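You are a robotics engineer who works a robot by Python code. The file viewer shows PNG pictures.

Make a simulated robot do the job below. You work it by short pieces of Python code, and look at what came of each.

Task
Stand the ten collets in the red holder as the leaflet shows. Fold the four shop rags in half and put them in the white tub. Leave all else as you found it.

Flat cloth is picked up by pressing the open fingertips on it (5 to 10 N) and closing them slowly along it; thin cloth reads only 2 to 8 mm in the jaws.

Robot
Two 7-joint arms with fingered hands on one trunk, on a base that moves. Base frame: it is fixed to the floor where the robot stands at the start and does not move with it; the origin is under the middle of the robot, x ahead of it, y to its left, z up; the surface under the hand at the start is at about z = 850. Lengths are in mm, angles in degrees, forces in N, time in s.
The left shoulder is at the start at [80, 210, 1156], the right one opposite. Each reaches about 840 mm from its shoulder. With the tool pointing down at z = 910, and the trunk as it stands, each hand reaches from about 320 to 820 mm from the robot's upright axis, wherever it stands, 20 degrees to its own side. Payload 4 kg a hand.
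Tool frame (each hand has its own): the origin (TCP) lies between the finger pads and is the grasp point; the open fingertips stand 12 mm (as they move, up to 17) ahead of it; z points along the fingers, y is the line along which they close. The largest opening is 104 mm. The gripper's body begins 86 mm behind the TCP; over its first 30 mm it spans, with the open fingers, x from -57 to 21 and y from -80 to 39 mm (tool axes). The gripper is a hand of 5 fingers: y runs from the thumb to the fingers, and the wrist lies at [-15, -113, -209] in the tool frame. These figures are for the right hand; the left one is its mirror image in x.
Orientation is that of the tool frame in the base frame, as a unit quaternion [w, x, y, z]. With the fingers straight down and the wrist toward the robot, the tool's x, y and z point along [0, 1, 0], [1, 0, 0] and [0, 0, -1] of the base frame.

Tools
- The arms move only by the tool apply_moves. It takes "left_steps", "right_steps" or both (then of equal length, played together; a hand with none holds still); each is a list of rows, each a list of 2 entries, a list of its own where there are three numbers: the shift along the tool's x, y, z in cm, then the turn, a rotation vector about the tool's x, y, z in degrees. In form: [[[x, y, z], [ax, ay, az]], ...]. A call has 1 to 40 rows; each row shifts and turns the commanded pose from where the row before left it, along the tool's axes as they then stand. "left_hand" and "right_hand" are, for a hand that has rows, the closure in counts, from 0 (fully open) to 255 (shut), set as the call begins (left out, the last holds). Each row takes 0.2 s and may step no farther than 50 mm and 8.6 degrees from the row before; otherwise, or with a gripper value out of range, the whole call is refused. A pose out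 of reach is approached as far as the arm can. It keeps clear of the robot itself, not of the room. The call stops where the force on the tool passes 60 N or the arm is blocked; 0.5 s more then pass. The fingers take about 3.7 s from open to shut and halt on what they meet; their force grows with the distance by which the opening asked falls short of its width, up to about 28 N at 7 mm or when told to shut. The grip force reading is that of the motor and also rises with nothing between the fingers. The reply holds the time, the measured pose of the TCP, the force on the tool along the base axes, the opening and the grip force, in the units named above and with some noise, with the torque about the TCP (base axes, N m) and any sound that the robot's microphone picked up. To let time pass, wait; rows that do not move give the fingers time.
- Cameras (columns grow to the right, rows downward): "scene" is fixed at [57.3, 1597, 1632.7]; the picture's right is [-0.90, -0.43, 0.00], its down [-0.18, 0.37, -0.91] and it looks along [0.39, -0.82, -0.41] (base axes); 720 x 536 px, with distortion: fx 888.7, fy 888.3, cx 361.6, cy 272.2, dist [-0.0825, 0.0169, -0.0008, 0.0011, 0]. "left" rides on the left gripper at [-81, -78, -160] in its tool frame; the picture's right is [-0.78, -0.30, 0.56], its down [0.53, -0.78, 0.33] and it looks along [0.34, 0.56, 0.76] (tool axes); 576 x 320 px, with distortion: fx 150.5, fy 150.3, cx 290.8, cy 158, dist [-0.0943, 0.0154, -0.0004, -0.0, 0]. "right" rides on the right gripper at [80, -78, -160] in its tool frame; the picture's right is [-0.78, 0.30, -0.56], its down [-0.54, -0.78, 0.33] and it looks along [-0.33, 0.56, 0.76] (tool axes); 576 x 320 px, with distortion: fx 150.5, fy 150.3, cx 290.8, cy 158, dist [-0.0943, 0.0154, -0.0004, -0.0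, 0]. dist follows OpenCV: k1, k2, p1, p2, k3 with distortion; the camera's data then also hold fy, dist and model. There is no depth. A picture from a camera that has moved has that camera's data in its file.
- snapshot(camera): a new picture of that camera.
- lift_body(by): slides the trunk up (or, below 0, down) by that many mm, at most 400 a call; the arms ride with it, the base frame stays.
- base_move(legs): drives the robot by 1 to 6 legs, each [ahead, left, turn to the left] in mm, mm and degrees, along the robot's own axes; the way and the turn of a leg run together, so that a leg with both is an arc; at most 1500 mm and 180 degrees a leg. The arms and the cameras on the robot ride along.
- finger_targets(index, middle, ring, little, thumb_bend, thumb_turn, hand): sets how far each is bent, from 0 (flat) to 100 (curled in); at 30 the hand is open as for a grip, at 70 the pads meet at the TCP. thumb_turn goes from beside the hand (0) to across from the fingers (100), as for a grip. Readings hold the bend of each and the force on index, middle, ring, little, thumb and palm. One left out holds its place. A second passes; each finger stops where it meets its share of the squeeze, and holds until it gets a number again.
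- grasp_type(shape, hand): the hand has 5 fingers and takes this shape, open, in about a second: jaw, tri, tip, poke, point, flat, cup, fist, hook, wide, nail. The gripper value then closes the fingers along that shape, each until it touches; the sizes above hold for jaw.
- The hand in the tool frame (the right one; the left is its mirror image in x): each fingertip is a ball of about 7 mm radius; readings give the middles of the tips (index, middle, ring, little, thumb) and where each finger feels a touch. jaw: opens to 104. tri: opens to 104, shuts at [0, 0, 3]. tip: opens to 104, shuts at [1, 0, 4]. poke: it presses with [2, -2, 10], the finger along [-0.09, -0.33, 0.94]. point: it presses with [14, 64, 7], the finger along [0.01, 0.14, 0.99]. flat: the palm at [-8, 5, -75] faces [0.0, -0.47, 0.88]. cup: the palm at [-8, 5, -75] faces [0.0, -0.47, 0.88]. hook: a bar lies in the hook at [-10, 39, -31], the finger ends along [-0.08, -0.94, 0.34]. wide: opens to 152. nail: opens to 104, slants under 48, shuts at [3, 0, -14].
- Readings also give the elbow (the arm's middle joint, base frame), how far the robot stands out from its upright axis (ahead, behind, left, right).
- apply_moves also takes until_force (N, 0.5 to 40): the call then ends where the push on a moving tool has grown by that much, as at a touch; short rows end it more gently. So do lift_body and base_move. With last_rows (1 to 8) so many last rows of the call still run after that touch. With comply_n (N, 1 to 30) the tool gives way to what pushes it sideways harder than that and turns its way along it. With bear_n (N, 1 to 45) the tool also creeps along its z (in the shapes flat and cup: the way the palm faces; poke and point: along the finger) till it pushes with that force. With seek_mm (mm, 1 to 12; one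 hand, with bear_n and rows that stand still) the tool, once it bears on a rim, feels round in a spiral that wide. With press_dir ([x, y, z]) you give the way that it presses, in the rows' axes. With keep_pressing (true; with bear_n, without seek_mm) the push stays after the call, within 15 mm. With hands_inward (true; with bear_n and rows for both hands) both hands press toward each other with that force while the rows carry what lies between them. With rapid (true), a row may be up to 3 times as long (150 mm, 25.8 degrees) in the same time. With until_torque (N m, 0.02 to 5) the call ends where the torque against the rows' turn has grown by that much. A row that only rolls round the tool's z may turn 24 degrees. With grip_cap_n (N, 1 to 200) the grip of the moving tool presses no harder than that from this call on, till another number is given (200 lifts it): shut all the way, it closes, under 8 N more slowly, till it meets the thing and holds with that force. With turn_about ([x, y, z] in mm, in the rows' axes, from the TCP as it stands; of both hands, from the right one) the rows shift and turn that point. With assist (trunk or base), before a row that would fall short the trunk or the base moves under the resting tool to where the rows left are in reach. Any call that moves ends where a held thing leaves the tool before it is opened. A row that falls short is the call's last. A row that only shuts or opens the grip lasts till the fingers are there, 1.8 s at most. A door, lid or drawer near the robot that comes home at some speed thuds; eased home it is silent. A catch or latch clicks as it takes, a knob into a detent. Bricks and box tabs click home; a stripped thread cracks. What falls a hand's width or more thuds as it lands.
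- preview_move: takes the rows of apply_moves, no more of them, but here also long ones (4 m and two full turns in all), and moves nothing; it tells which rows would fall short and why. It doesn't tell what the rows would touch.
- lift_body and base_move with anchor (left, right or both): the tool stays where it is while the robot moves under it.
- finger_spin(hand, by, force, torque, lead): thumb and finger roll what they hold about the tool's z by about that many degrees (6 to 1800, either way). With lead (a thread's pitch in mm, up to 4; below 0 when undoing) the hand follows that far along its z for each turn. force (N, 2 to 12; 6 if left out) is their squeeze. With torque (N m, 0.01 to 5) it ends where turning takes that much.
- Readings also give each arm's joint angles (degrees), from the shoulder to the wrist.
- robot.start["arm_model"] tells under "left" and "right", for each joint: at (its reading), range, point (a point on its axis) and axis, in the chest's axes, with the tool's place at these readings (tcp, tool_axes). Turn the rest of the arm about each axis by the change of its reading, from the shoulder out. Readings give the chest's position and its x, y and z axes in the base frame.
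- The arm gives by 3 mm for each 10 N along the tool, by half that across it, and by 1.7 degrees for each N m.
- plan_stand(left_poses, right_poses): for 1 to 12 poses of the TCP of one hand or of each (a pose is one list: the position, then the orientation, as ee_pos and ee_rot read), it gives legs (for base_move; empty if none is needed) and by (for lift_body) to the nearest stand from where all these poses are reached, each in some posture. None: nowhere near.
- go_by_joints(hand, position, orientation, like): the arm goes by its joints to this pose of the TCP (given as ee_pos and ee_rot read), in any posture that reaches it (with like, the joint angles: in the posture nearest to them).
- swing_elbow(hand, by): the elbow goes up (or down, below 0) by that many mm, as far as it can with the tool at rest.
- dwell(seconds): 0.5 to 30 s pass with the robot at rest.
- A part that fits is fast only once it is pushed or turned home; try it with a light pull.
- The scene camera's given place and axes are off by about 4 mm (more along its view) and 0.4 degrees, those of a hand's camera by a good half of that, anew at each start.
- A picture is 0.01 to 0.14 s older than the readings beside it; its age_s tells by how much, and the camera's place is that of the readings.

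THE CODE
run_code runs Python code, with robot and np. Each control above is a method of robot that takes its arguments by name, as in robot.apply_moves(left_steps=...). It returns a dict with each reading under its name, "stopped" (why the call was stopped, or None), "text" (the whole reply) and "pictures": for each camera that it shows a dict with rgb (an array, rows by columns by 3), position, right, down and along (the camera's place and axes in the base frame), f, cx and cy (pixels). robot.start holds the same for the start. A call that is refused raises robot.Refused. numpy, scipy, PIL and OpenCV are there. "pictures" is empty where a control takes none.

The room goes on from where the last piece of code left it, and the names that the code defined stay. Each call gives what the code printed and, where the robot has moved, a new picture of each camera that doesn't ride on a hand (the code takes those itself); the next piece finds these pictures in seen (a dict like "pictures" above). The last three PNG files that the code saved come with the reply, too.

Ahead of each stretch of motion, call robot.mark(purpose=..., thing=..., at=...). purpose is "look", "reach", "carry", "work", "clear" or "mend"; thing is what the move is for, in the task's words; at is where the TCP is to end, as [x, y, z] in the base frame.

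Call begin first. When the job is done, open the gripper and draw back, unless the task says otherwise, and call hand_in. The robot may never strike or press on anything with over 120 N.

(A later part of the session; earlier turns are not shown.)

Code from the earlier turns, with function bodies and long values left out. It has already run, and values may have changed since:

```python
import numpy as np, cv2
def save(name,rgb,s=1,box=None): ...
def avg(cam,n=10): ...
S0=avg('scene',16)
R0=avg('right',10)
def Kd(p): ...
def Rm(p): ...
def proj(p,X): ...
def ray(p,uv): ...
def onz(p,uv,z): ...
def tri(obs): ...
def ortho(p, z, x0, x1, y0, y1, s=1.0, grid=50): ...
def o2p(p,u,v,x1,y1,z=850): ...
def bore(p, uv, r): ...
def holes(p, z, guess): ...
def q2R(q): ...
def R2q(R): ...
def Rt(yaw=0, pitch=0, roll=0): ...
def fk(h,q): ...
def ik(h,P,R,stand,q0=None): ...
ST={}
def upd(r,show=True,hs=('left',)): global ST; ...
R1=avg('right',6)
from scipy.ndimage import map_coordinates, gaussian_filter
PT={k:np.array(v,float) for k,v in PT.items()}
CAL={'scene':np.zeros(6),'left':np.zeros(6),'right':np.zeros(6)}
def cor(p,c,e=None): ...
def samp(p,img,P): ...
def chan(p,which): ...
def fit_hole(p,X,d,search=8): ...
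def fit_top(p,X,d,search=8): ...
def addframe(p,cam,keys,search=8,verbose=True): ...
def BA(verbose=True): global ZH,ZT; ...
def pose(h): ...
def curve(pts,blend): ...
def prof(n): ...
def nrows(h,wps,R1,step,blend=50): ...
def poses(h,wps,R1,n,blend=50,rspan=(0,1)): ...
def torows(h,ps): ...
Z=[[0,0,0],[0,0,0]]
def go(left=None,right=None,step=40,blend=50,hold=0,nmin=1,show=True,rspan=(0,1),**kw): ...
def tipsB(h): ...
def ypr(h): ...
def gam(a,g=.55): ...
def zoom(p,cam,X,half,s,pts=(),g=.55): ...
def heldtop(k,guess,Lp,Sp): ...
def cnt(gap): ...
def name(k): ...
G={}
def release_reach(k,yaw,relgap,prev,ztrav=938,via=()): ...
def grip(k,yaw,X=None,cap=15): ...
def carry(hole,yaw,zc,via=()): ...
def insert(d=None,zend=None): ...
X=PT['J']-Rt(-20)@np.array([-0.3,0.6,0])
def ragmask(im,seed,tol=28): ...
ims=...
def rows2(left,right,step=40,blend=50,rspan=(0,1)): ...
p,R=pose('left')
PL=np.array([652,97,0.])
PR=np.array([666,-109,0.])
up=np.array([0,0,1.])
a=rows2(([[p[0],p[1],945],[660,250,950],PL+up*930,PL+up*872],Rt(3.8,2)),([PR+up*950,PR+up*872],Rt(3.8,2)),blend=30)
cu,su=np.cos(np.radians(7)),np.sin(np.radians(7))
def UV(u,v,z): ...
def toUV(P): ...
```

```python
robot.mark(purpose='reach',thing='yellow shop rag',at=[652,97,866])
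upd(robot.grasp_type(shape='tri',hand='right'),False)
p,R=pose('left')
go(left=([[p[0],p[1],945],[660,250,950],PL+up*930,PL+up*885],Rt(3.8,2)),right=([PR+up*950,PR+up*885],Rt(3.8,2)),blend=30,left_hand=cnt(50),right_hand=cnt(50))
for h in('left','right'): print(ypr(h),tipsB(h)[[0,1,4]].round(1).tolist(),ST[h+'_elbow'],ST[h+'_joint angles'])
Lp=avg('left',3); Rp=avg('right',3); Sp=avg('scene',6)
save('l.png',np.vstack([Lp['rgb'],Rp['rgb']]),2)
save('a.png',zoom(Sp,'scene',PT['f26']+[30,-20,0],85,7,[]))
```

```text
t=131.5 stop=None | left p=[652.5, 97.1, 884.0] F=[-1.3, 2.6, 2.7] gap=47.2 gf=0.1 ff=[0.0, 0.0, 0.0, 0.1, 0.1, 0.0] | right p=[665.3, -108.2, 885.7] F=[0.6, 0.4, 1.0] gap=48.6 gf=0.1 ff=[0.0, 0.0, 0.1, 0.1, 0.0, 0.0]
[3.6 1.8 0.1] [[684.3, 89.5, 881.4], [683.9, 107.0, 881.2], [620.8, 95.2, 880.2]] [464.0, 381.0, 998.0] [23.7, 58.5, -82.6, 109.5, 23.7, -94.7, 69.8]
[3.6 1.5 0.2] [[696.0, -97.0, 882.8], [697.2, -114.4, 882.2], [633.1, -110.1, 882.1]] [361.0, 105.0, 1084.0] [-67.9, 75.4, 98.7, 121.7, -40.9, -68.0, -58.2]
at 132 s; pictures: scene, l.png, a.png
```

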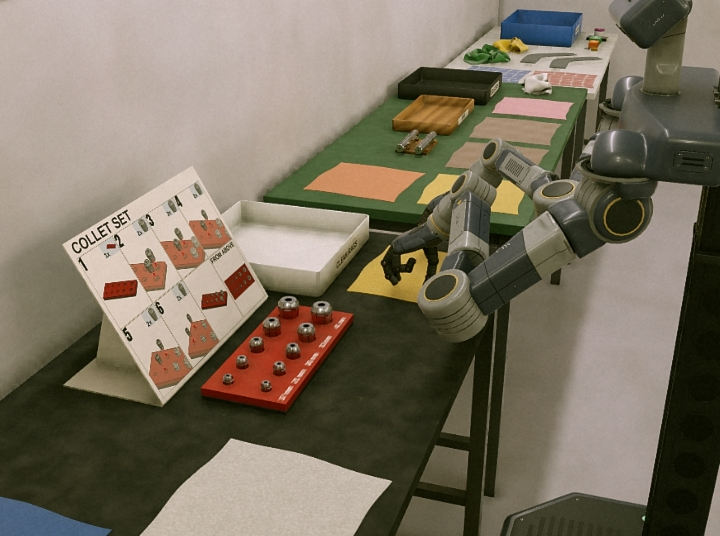

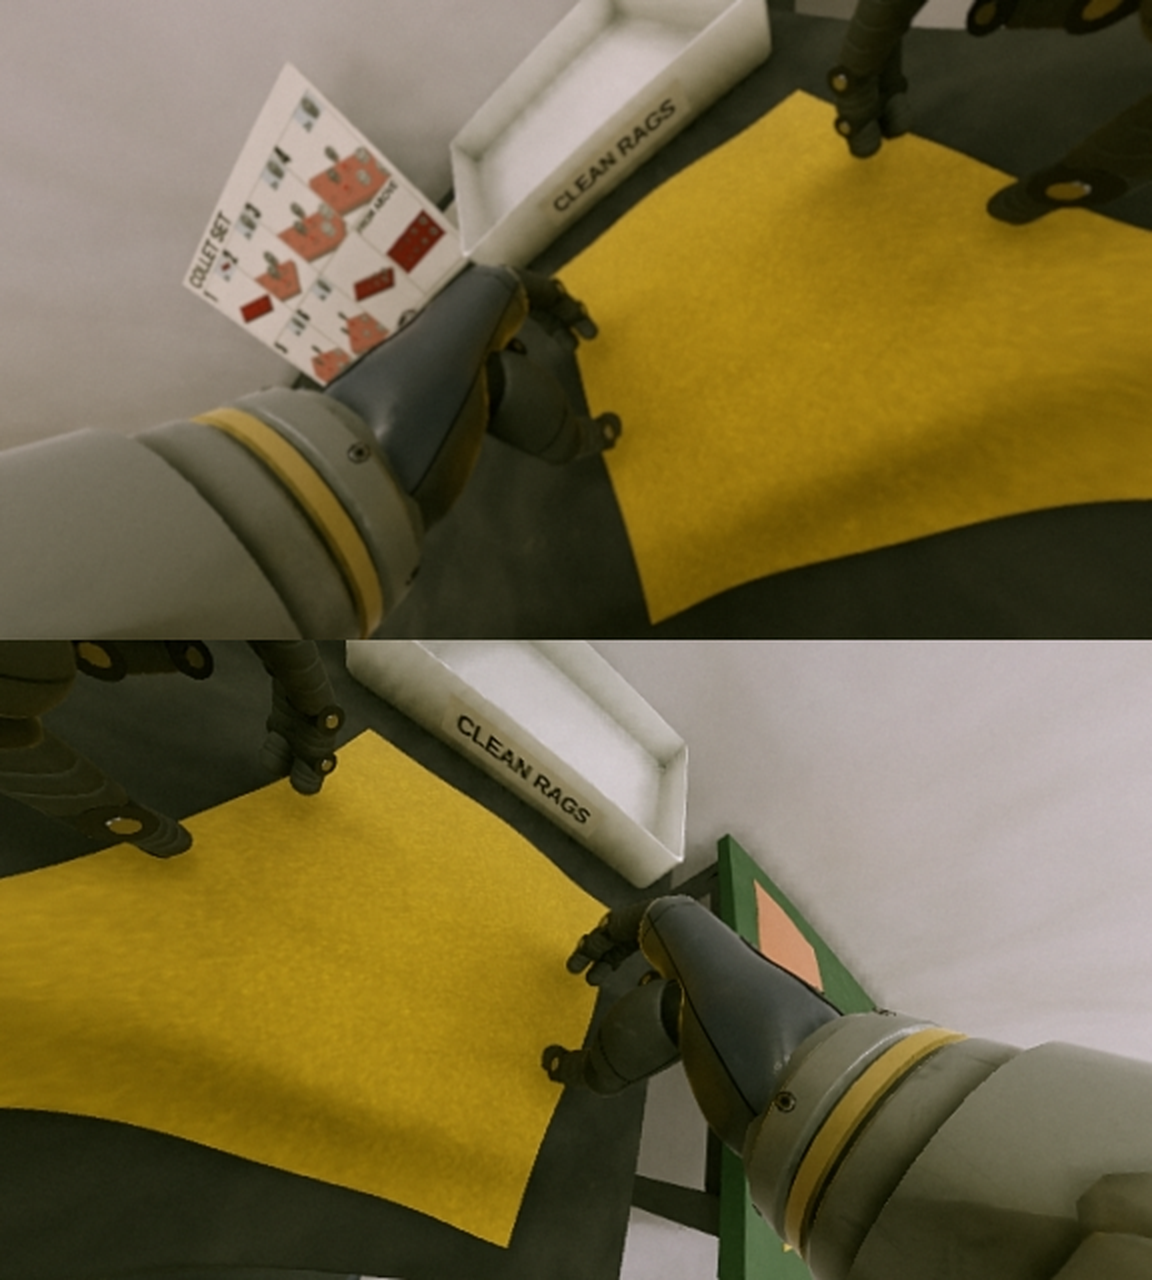

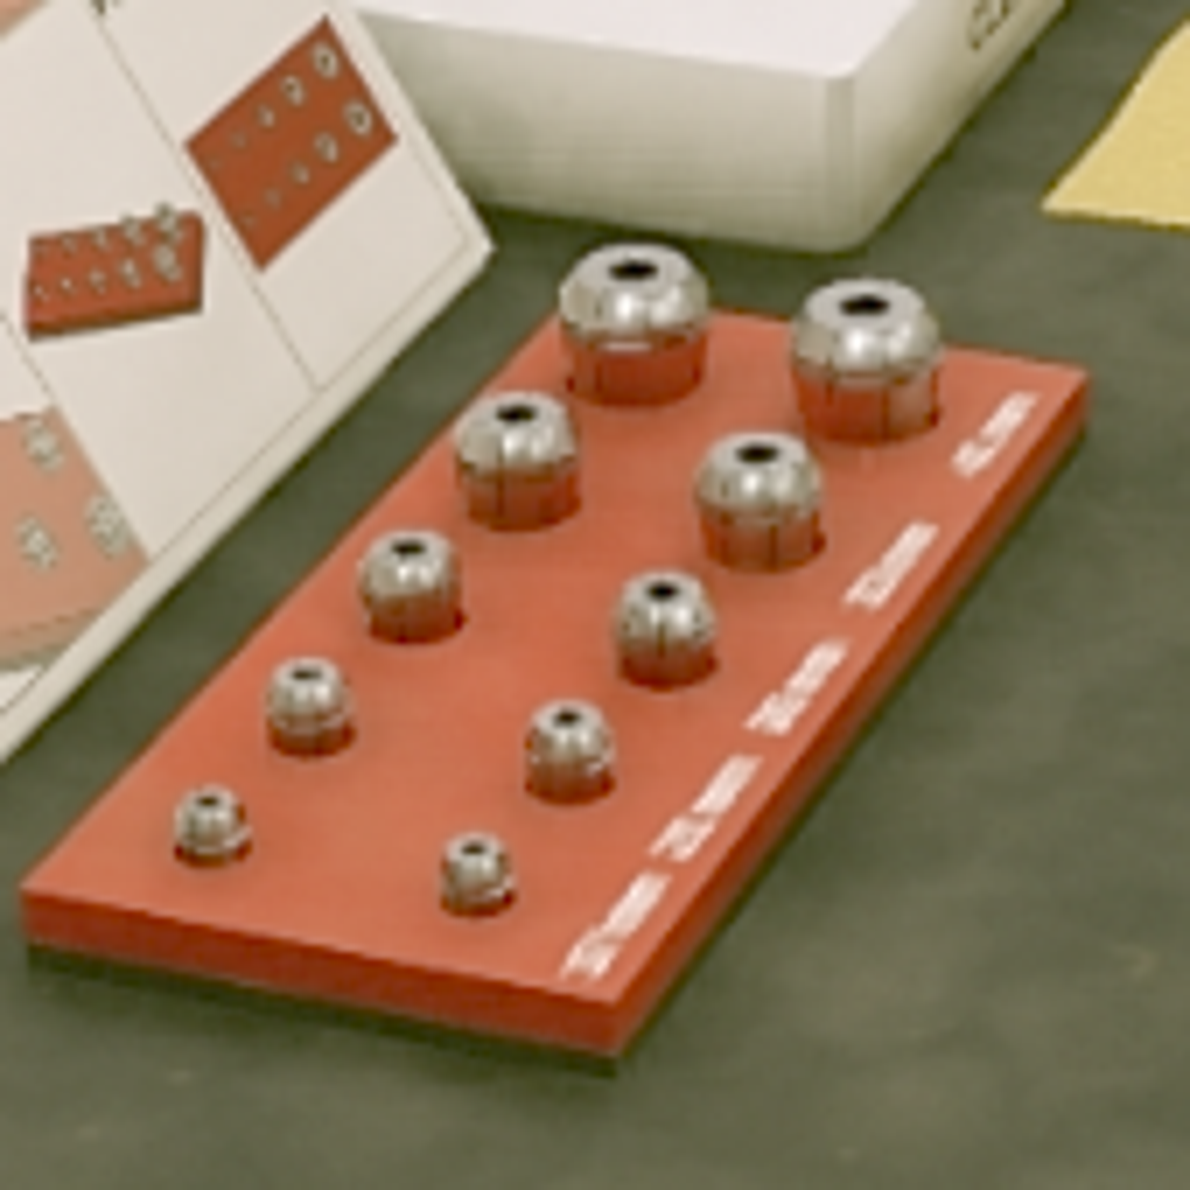

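```python
go(left=([PL+up*866],Rt(3.8,1.5)),right=([PR+up*866],Rt(3.8,1.5)),step=10)
r=upd(robot.apply_moves(left_steps=[Z]*3,right_steps=[Z]*3,bear_n=7),hs=('left','right'))
for h in('left','right'): print(ypr(h),tipsB(h)[[0,1,4]].round(1).tolist(),r.get(h+'_mean force'))
```

```text
t=132.4 stop=None | left p=[651.4, 97.0, 866.0] F=[0.5, -0.4, 1.6] gap=47.2 gf=0.0 ff=[0.1, 0.0, 0.0, 0.0, 0.0, 0.0] | right p=[666.4, -109.4, 866.1] F=[-0.5, -0.1, -0.5] gap=48.6 gf=0.0 ff=[0.0, 0.1, 0.0, 0.0, 0.0, 0.0]
t=133.7 stop=None | left p=[651.8, 97.4, 863.3] F=[-1.5, 0.3, 5.6] gap=49.0 gf=0.0 ff=[0.0, 0.0, 0.0, 0.1, 0.0, 0.0] | right p=[666.5, -109.2, 862.8] F=[-0.2, -0.1, 8.8] gap=49.3 gf=0.2 ff=[0.1, 0.0, 0.0, 0.0, 0.0, 0.0]
[3.6 1.7 0. ] [[683.6, 89.8, 860.6], [683.2, 107.3, 860.5], [619.6, 96.2, 860.0]] [-1.16, -0.31, 3.86]
[ 4.   1.5 -0.1] [[697.1, -97.8, 859.8], [698.4, -115.2, 859.4], [634.4, -111.3, 859.2]] [-0.41, -0.3, 6.22]
at 134 s; pictures: scene
```

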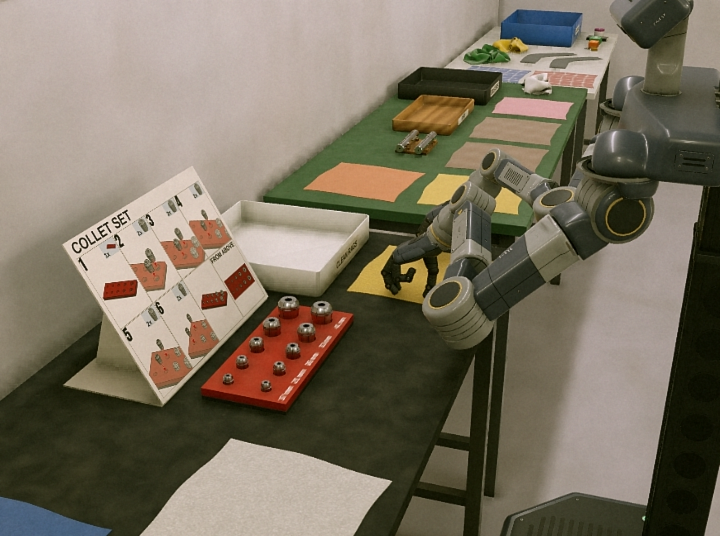

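```python
robot.mark(purpose='work',thing='yellow shop rag',at=[652,97,863])
r=upd(robot.apply_moves(left_steps=[Z]*3,right_steps=[Z]*3,bear_n=8),hs=('left','right'))
r=upd(robot.apply_moves(left_steps=[Z]*12,right_steps=[Z]*12,bear_n=8,left_hand=255,right_hand=255,grip_cap_n=22),hs=('left','right'))
for h in('left','right'): print(ypr(h),ST[h+'_fingertips'],ST.get(h+'_touch'))
def look(n=2):
    global Lp,Rp
    Lp=avg('left',n); Rp=avg('right',n); save('l.png',np.vstack([Lp['rgb'],Rp['rgb']]),2)
look()
```

```text
t=134.4 stop=None | left p=[652.2, 97.5, 863.6] F=[-1.7, 1.0, 8.1] gap=49.3 gf=0.2 ff=[0.0, 0.0, 0.0, 0.0, 0.0, 0.0] | right p=[666.4, -108.9, 863.4] F=[-0.1, 0.0, 8.9] gap=49.0 gf=0.0 ff=[0.0, 0.0, 0.1, 0.0, 0.0, 0.0]
t=137.6 stop=stopped in row 1 (left hand): the held thing left the tool; the commanded pose is now the measured one | left p=[652.9, 97.4, 862.9] F=[-0.3, 0.9, 7.2] gap=0.0 gf=0.0 ff=[0.1, 0.0, 0.0, 0.0, 0.1, 0.1] | right p=[666.8, -109.5, 861.5] F=[0.6, 0.5, -0.1] gap=0.0 gf=21.8 ff=[0.0, 0.0, 0.0, 0.0, 0.1, 0.1]
[3.8 1.7 0. ] [[-8.8, 0.1, 2.4], [8.9, -0.6, 3.8], [24.8, -6.7, -56.8], [36.6, -7.4, -63.0], [-0.3, -10.3, 3.3]] [[-6.8, 6.5, 4.7], [5.0, 3.7, 4.0], None, None, [-0.8, -7.0, 1.6]]
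[ 4.   1.8 -0.2] [[7.2, -4.7, 1.6], [-9.1, -9.2, -0.5], [-25.5, -6.6, -64.1], [-35.6, -7.4, -69.3], [0.5, -10.5, 0.6]] None
at 138 s; pictures: scene, l.png
```

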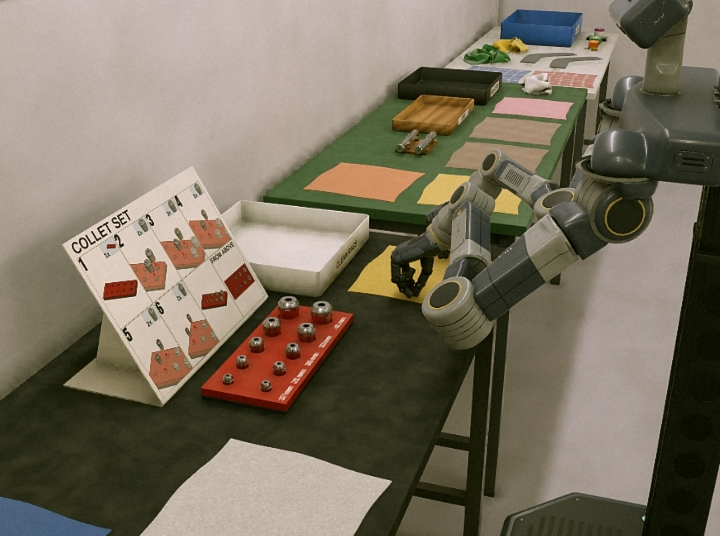

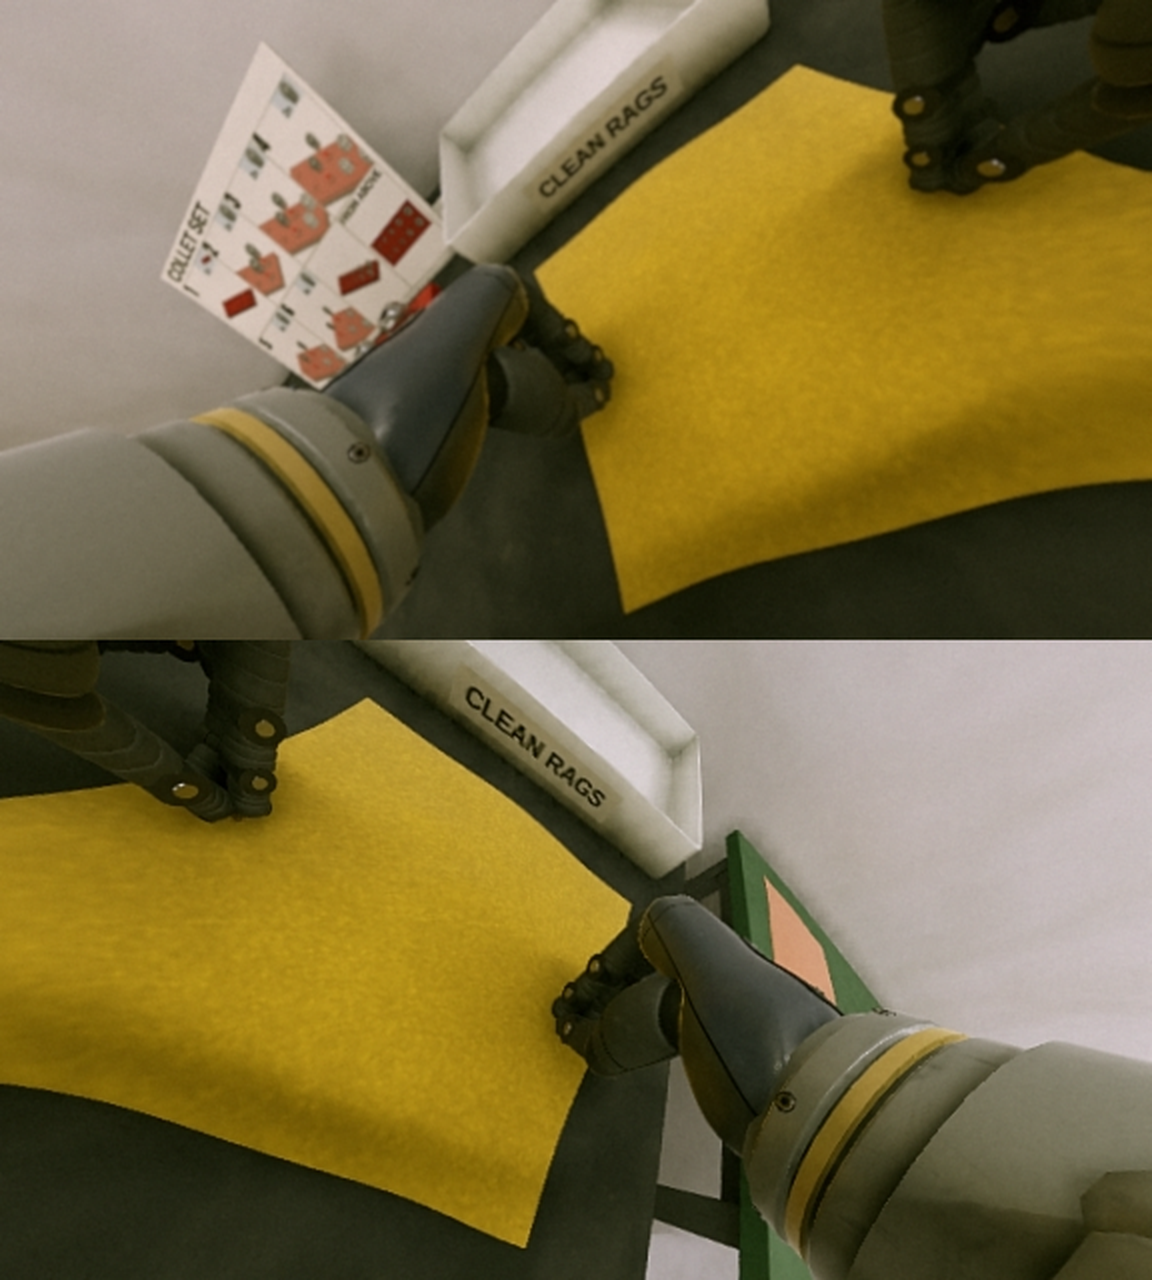

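```python
print(r['text'])
Sp=avg('scene',4)
ims=[ortho(cor(p_,CAL[c]),ZT+2,470,870,-200,200,1.5,50) for p_,c in ((R0,'right'),(Rp,'right'),(Lp,'left'))]
save('a.png',np.hstack(ims))
save('b.png',np.hstack([zoom(Rp,'right',pose('left')[0],35,10,[],.5),zoom(Lp,'left',pose('right')[0],35,10,[],.5)]))
```

```text
t: 137.6
left_ee_pos: [652.9, 97.4, 862.9]
left_ee_rot: [0.01, 0.683, 0.73, 0.011]
left_force: [-0.3, 0.9, 7.2]
left_moment: [-0.07, 0.16, 0.01]
left_finger_gap: 0.0
left_finger_force: 0.0
left_shape: tri
left_bend: [71.0, 72.0, 95.0, 96.0, 68.0, 100.0]
left_finger forces: [0.1, 0.0, 0.0, 0.0, 0.1, 0.1]
left_fingertips: [[-8.8, 0.1, 2.4], [8.9, -0.6, 3.8], [24.8, -6.7, -56.8], [36.6, -7.4, -63.0], [-0.3, -10.3, 3.3]]
left_joint angles: [25.0, 55.8, -85.3, 108.3, 20.8, -91.8, 69.9]
left_elbow: [454.0, 383.0, 987.0]
right_ee_pos: [666.8, -109.5, 861.5]
right_ee_rot: [0.012, 0.682, 0.731, 0.01]
right_force: [0.6, 0.5, -0.1]
right_moment: [-0.15, 0.1, 0.27]
right_finger_gap: 0.0
right_finger_force: 21.8
right_shape: tri
right_bend: [72.0, 75.0, 100.0, 100.0, 64.0, 100.0]
right_finger forces: [0.0, 0.0, 0.0, 0.0, 0.1, 0.1]
right_fingertips: [[7.2, -4.7, 1.6], [-9.1, -9.2, -0.5], [-25.5, -6.6, -64.1], [-35.6, -7.4, -69.3], [0.5, -10.5, 0.6]]
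right_joint angles: [-68.4, 71.5, 102.5, 120.0, -35.4, -65.9, -58.9]
right_elbow: [357.0, 101.0, 1066.0]
left joints allow a turn about the tool's z of: [230.0, -100.0]
right joints allow a turn about the tool's z of: [30.0, -60.0]
trunk travel left (down, up): [-532.0, 308.0]
robot x, y, heading: [201.5, 20.3, 6.3]
stands out: [500.0, 270.0, 400.0, 290.0]
chest position: [200.1, 19.9, 1156.9]
chest axes: [[0.9937, 0.112, -0.002], [-0.112, 0.9937, -0.0004], [0.0019, 0.0007, 1.0]]
stopped in row 1 (left hand): the held thing left the tool; the commanded pose is now the measured one
at 138 s; pictures: a.png, b.png
```

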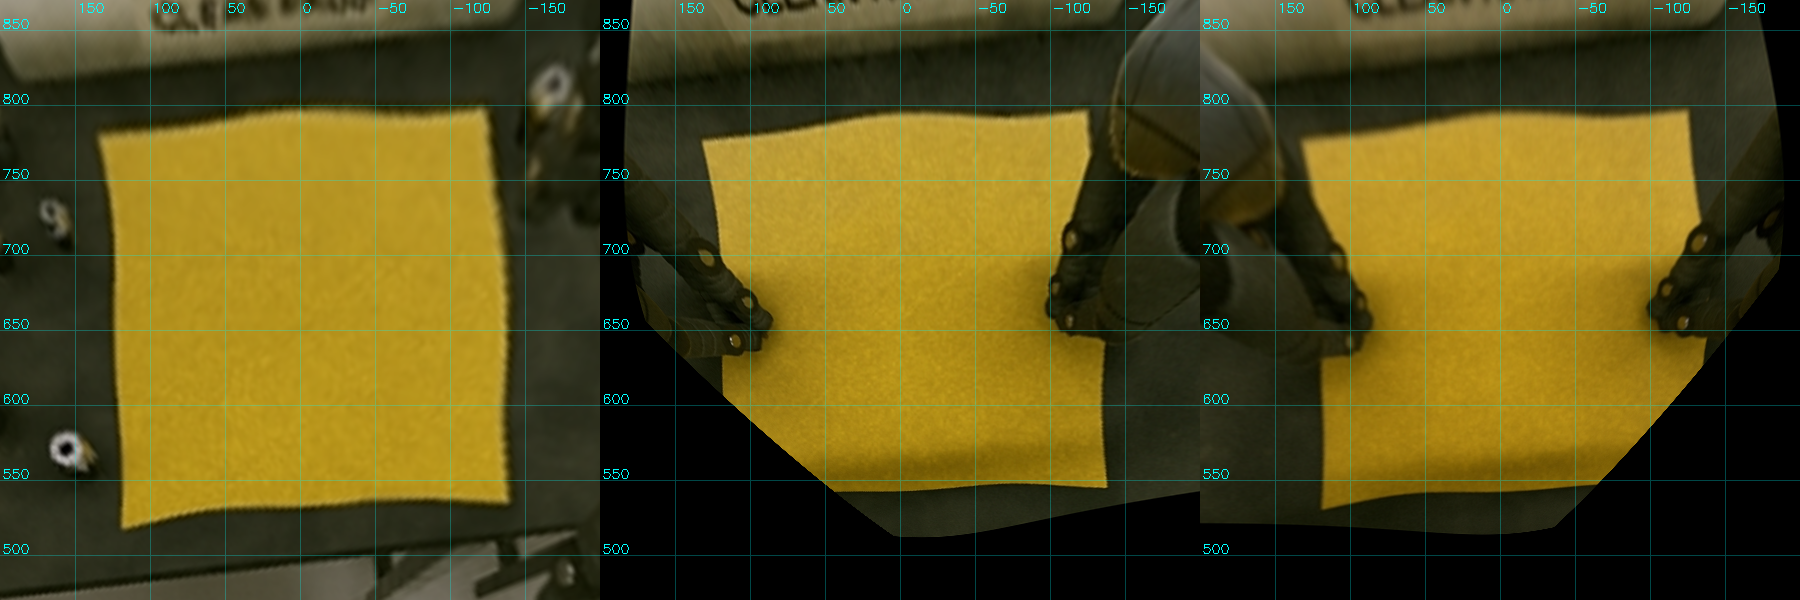

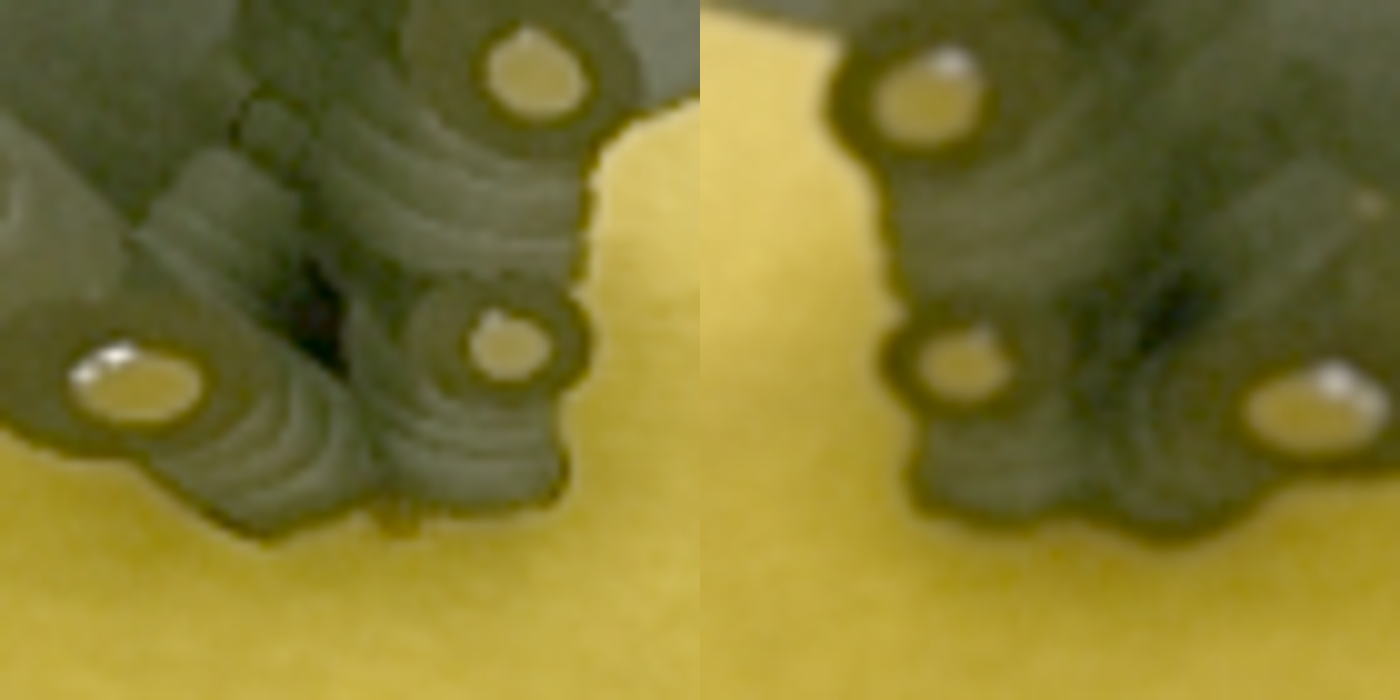

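```python
robot.mark(purpose='mend',thing='yellow shop rag',at=[652,97,882])
go(left=([PL+up*882],Rt(3.8,1.5)),right=([PR+up*882],Rt(3.8,1.5)),step=8)
look(3)
ims=[ortho(cor(p_,CAL[c]),ZT+2,470,870,-200,200,1.5,50) for p_,c in ((Rp,'right'),(Lp,'left'))]
save('a.png',np.hstack(ims))
```

```text
t=138.7 stop=None | left p=[651.9, 96.7, 879.8] F=[-0.3, 2.8, -0.1] gap=0.0 gf=11.0 ff=[0.1, 0.0, 0.0, 0.0, 0.1, 0.1] | right p=[665.8, -108.9, 881.3] F=[-0.2, -0.1, 0.3] gap=0.4 gf=4.7 ff=[0.1, 0.0, 0.0, 0.0, 0.1, 0.1]
at 139 s; pictures: scene, l.png, a.png
```

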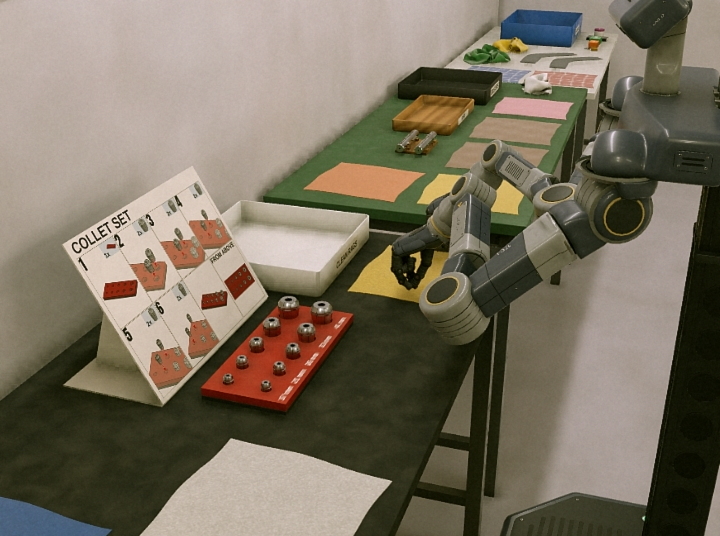

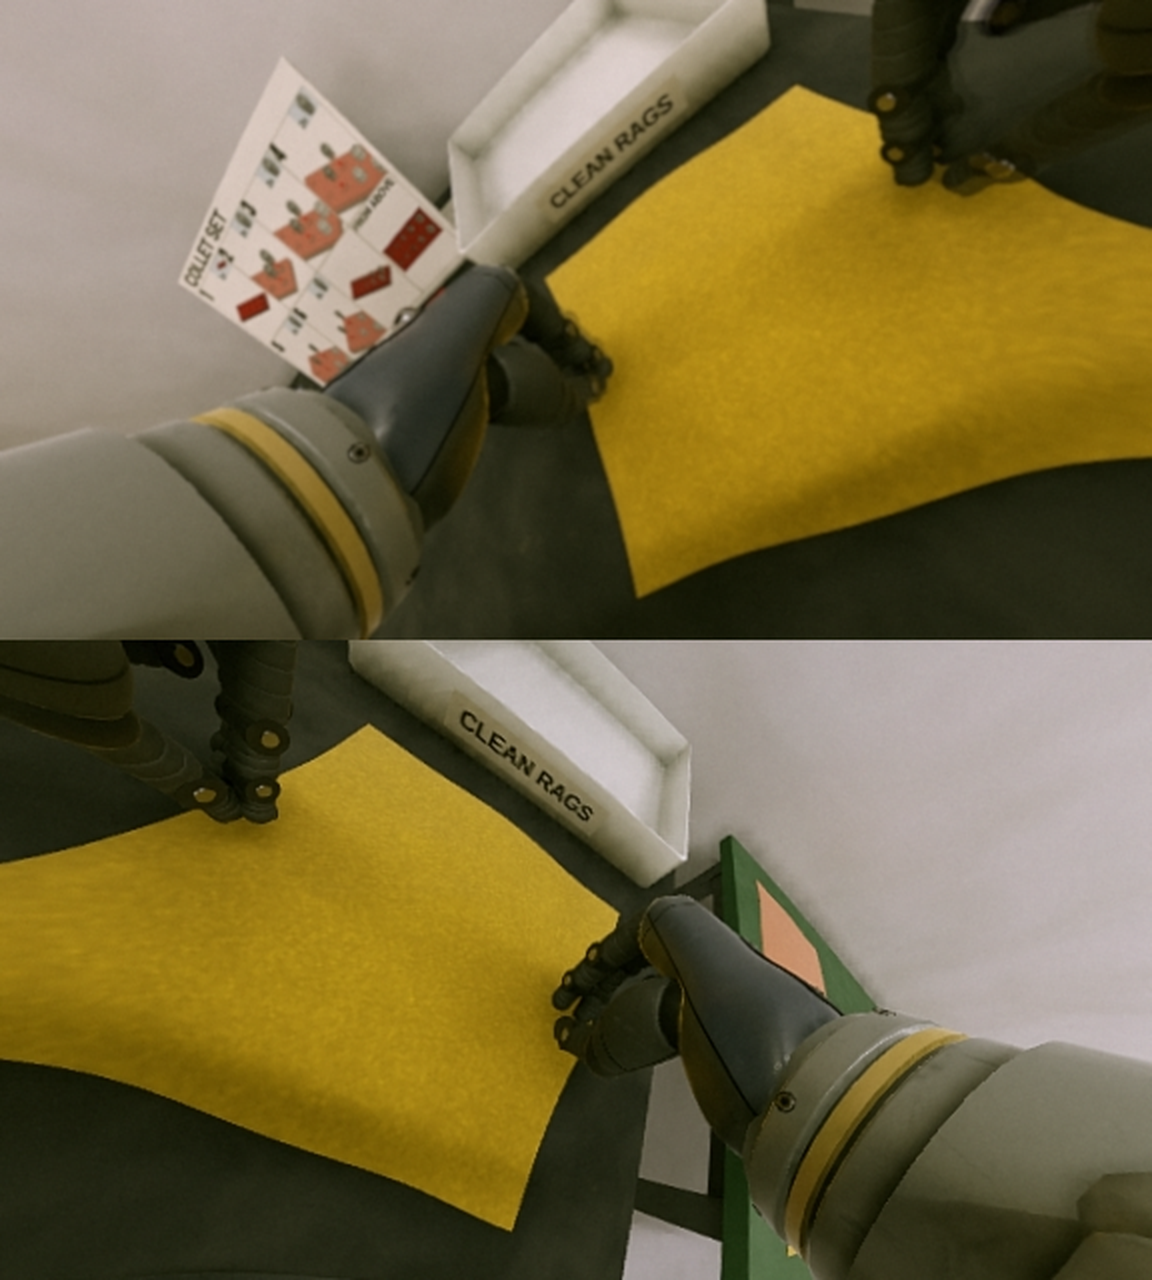

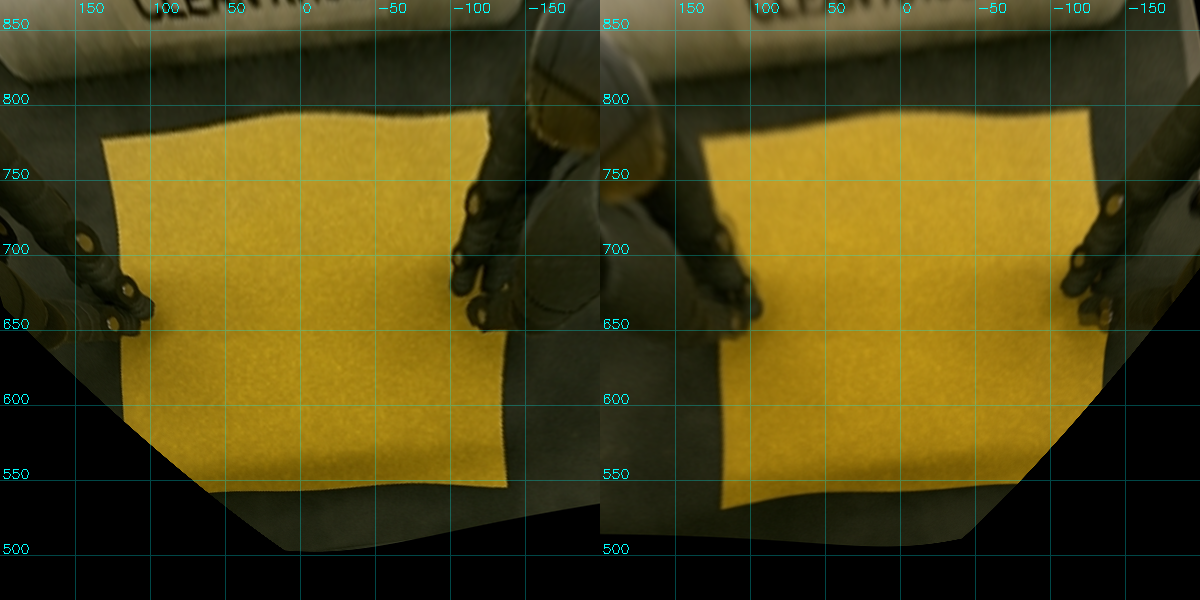

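```python
upd(robot.grasp_type(shape='jaw',hand='left'),False); upd(robot.grasp_type(shape='jaw',hand='right'),False)
PL=np.array([654,97,0.]); PR=np.array([669,-107,0.])
go(left=([PL+up*867],Rt(3.8,1.0)),right=([PR+up*867],Rt(3.8,1.0)),step=8)
r=upd(robot.apply_moves(left_steps=[Z]*6,right_steps=[Z]*6,bear_n=8),hs=('left','right'))
for h in('left','right'): print(ypr(h),tipsB(h).round(1).tolist(),r.get(h+'_mean force'))
def edges(ys=(100,0,-100),zz=None,show=False):
    global Lp,Rp
    Lp=avg('left',1); Rp=avg('right',1); out=[]
    for y in ys:
        p_,c=(Lp,'left') if y>=0 else (Rp,'right')
        xs=np.arange(480,830,.5); q=cor(p_,CAL[c]); uv=proj(q,np.stack([xs,xs*0+y,xs*0+ZT+2],1))
        a=p_['rgb'].astype(float); v=map_coordinates(a[...,0]-a[...,2],[uv[:,1],uv[:,0]],order=1)
        i=np.where(v>55)[0]; out.append((xs[i[0]],xs[i[-1]]))
    return np.array(out).tolist()
print(edges())
for gap in (96,88,80,72):
    c=int(round((103.7-gap)/0.4067))
    r=upd(robot.apply_moves(left_steps=[Z]*2,right_steps=[Z]*2,bear_n=8,left_hand=c,right_hand=c),hs=('left','right'))
    print(edges())
look()
```

```text
t=142.2 stop=None | left p=[653.9, 96.7, 866.4] F=[-0.5, -0.5, 3.1] gap=102.6 gf=0.0 ff=[0.0, 0.1, 0.1, 0.0, 0.0, 0.0] | right p=[668.8, -107.1, 866.6] F=[1.2, -0.4, 0.6] gap=103.3 gf=0.1 ff=[0.0, 0.0, 0.1, 0.0, 0.1, 0.0]
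t=143.9 stop=None | left p=[653.6, 97.2, 861.2] F=[-1.2, 1.3, 5.9] gap=97.6 gf=0.1 ff=[0.0, 0.0, 0.0, 0.1, 0.0, 0.0] | right p=[668.8, -106.7, 860.9] F=[-0.1, 0.5, 9.8] gap=103.7 gf=0.1 ff=[0.1, 0.0, 0.0, 0.0, 0.0, 0.0]
[3.9 1.1 0.2] [[711.8, 95.3, 858.6], [712.2, 112.4, 857.9], [712.2, 129.3, 863.1], [706.5, 143.1, 881.5], [593.6, 92.7, 859.1]] [0.27, 0.72, 4.33]
[ 3.4  1.2 -0.1] [[725.9, -97.6, 858.9], [728.5, -114.7, 858.7], [730.7, -130.8, 861.7], [723.8, -145.9, 880.3], [609.5, -110.4, 857.0]] [0.4, 0.26, 5.34]
[[534.5, 782.0], [542.5, 796.5], [547.0, 795.0]]
t=145.6 stop=None | left p=[653.1, 97.1, 862.6] F=[-1.7, 0.9, 8.2] gap=88.6 gf=2.2 ff=[0.1, 0.0, 0.0, 0.0, 0.0, 0.1] | right p=[666.9, -107.5, 862.6] F=[-2.1, -0.2, 9.6] gap=91.4 gf=3.1 ff=[0.1, 0.1, 0.1, 0.1, 0.0, 0.0]
[[541.5, 782.0], [548.0, 794.0], [554.5, 787.0]]
t=146.9 stop=None | left p=[654.1, 97.1, 862.2] F=[-1.8, 1.6, 7.8] gap=86.0 gf=1.3 ff=[0.1, 0.1, 0.1, 0.0, 0.0, 0.1] | right p=[668.9, -107.3, 862.2] F=[-0.8, 0.4, 6.3] gap=82.1 gf=1.1 ff=[0.0, 0.0, 0.1, 0.1, 0.0, 0.0]
[[541.0, 781.5], [549.5, 793.0], [557.0, 786.0]]
t=148.0 stop=None | left p=[652.9, 96.8, 862.6] F=[-4.5, 0.2, 9.5] gap=60.1 gf=2.3 ff=[0.0, 0.0, 0.0, 0.1, 0.0, 0.0] | right p=[668.2, -107.3, 862.0] F=[-1.7, 1.4, 7.4] gap=77.8 gf=2.2 ff=[0.1, 0.1, 0.1, 0.1, 0.0, 0.1]
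[[552.0, 777.5], [555.5, 791.0], [557.0, 784.5]]
t=149.5 stop=None | left p=[654.9, 97.7, 862.3] F=[2.5, -0.6, 8.3] gap=70.6 gf=0.2 ff=[0.0, 0.0, 0.1, 0.1, 0.1, 0.1] | right p=[668.1, -107.1, 862.8] F=[-2.5, 0.0, 7.4] gap=51.8 gf=1.4 ff=[0.1, 0.1, 0.0, 0.0, 0.1, 0.0]
[[551.0, 782.0], [561.5, 786.5], [571.0, 771.0]]
at 150 s; pictures: scene, l.png
```

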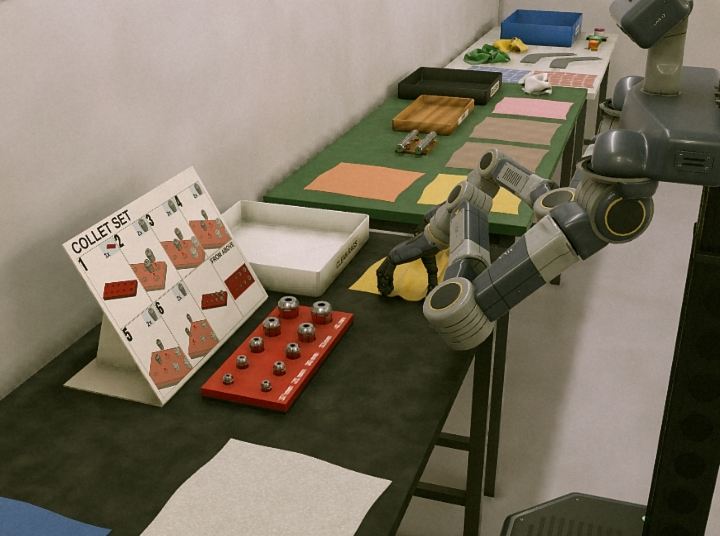

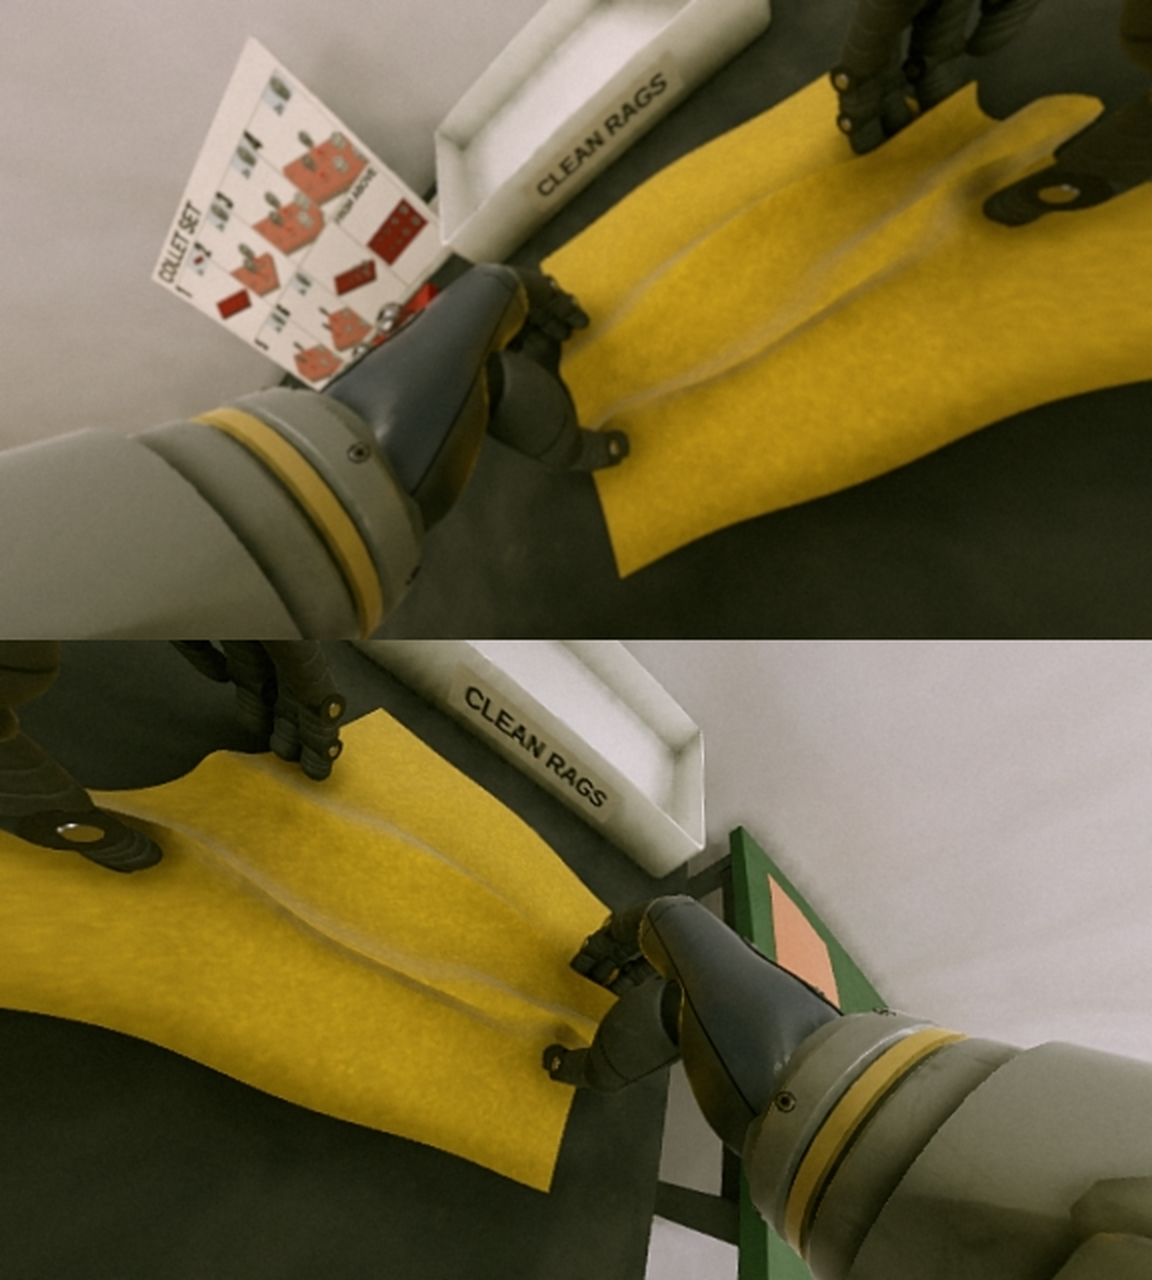

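```python
def cj(gap): return int(round((103.7-gap)/0.4067))
tiles=[]
for gap in (44,26):
    r=upd(robot.apply_moves(left_steps=[Z]*2,right_steps=[Z]*2,bear_n=8,left_hand=cj(gap),right_hand=cj(gap)),hs=('left','right'))
    print(edges()); tiles.append(np.hstack([zoom(Rp,'right',pose('left')[0],70,5,[],.6),zoom(Lp,'left',pose('right')[0],70,5,[],.6)]))
save('a.png',np.vstack(tiles)); look()
```

```text
t=151.9 stop=None | left p=[656.0, 97.4, 862.4] F=[2.2, -0.5, 9.8] gap=16.9 gf=0.6 ff=[0.0, 0.0, 0.0, 0.0, 0.0, 0.1] | right p=[671.4, -107.0, 861.8] F=[4.4, 0.2, 8.2] gap=28.1 gf=0.8 ff=[0.1, 0.1, 0.0, 0.0, 0.1, 0.0]
[[565.5, 761.0], [582.5, 775.0], [600.5, 766.0]]
t=153.6 stop=None | left p=[655.9, 97.4, 863.4] F=[3.9, 0.6, 9.7] gap=28.4 gf=5.0 ff=[0.1, 0.0, 0.0, 0.0, 0.0, 0.0] | right p=[670.7, -107.1, 861.7] F=[2.6, 0.9, 8.8] gap=24.1 gf=0.8 ff=[0.0, 0.0, 0.1, 0.1, 0.0, 0.1]
[[561.0, 761.5], [582.5, 775.5], [600.5, 766.5]]
at 154 s; pictures: scene, a.png, l.png
```

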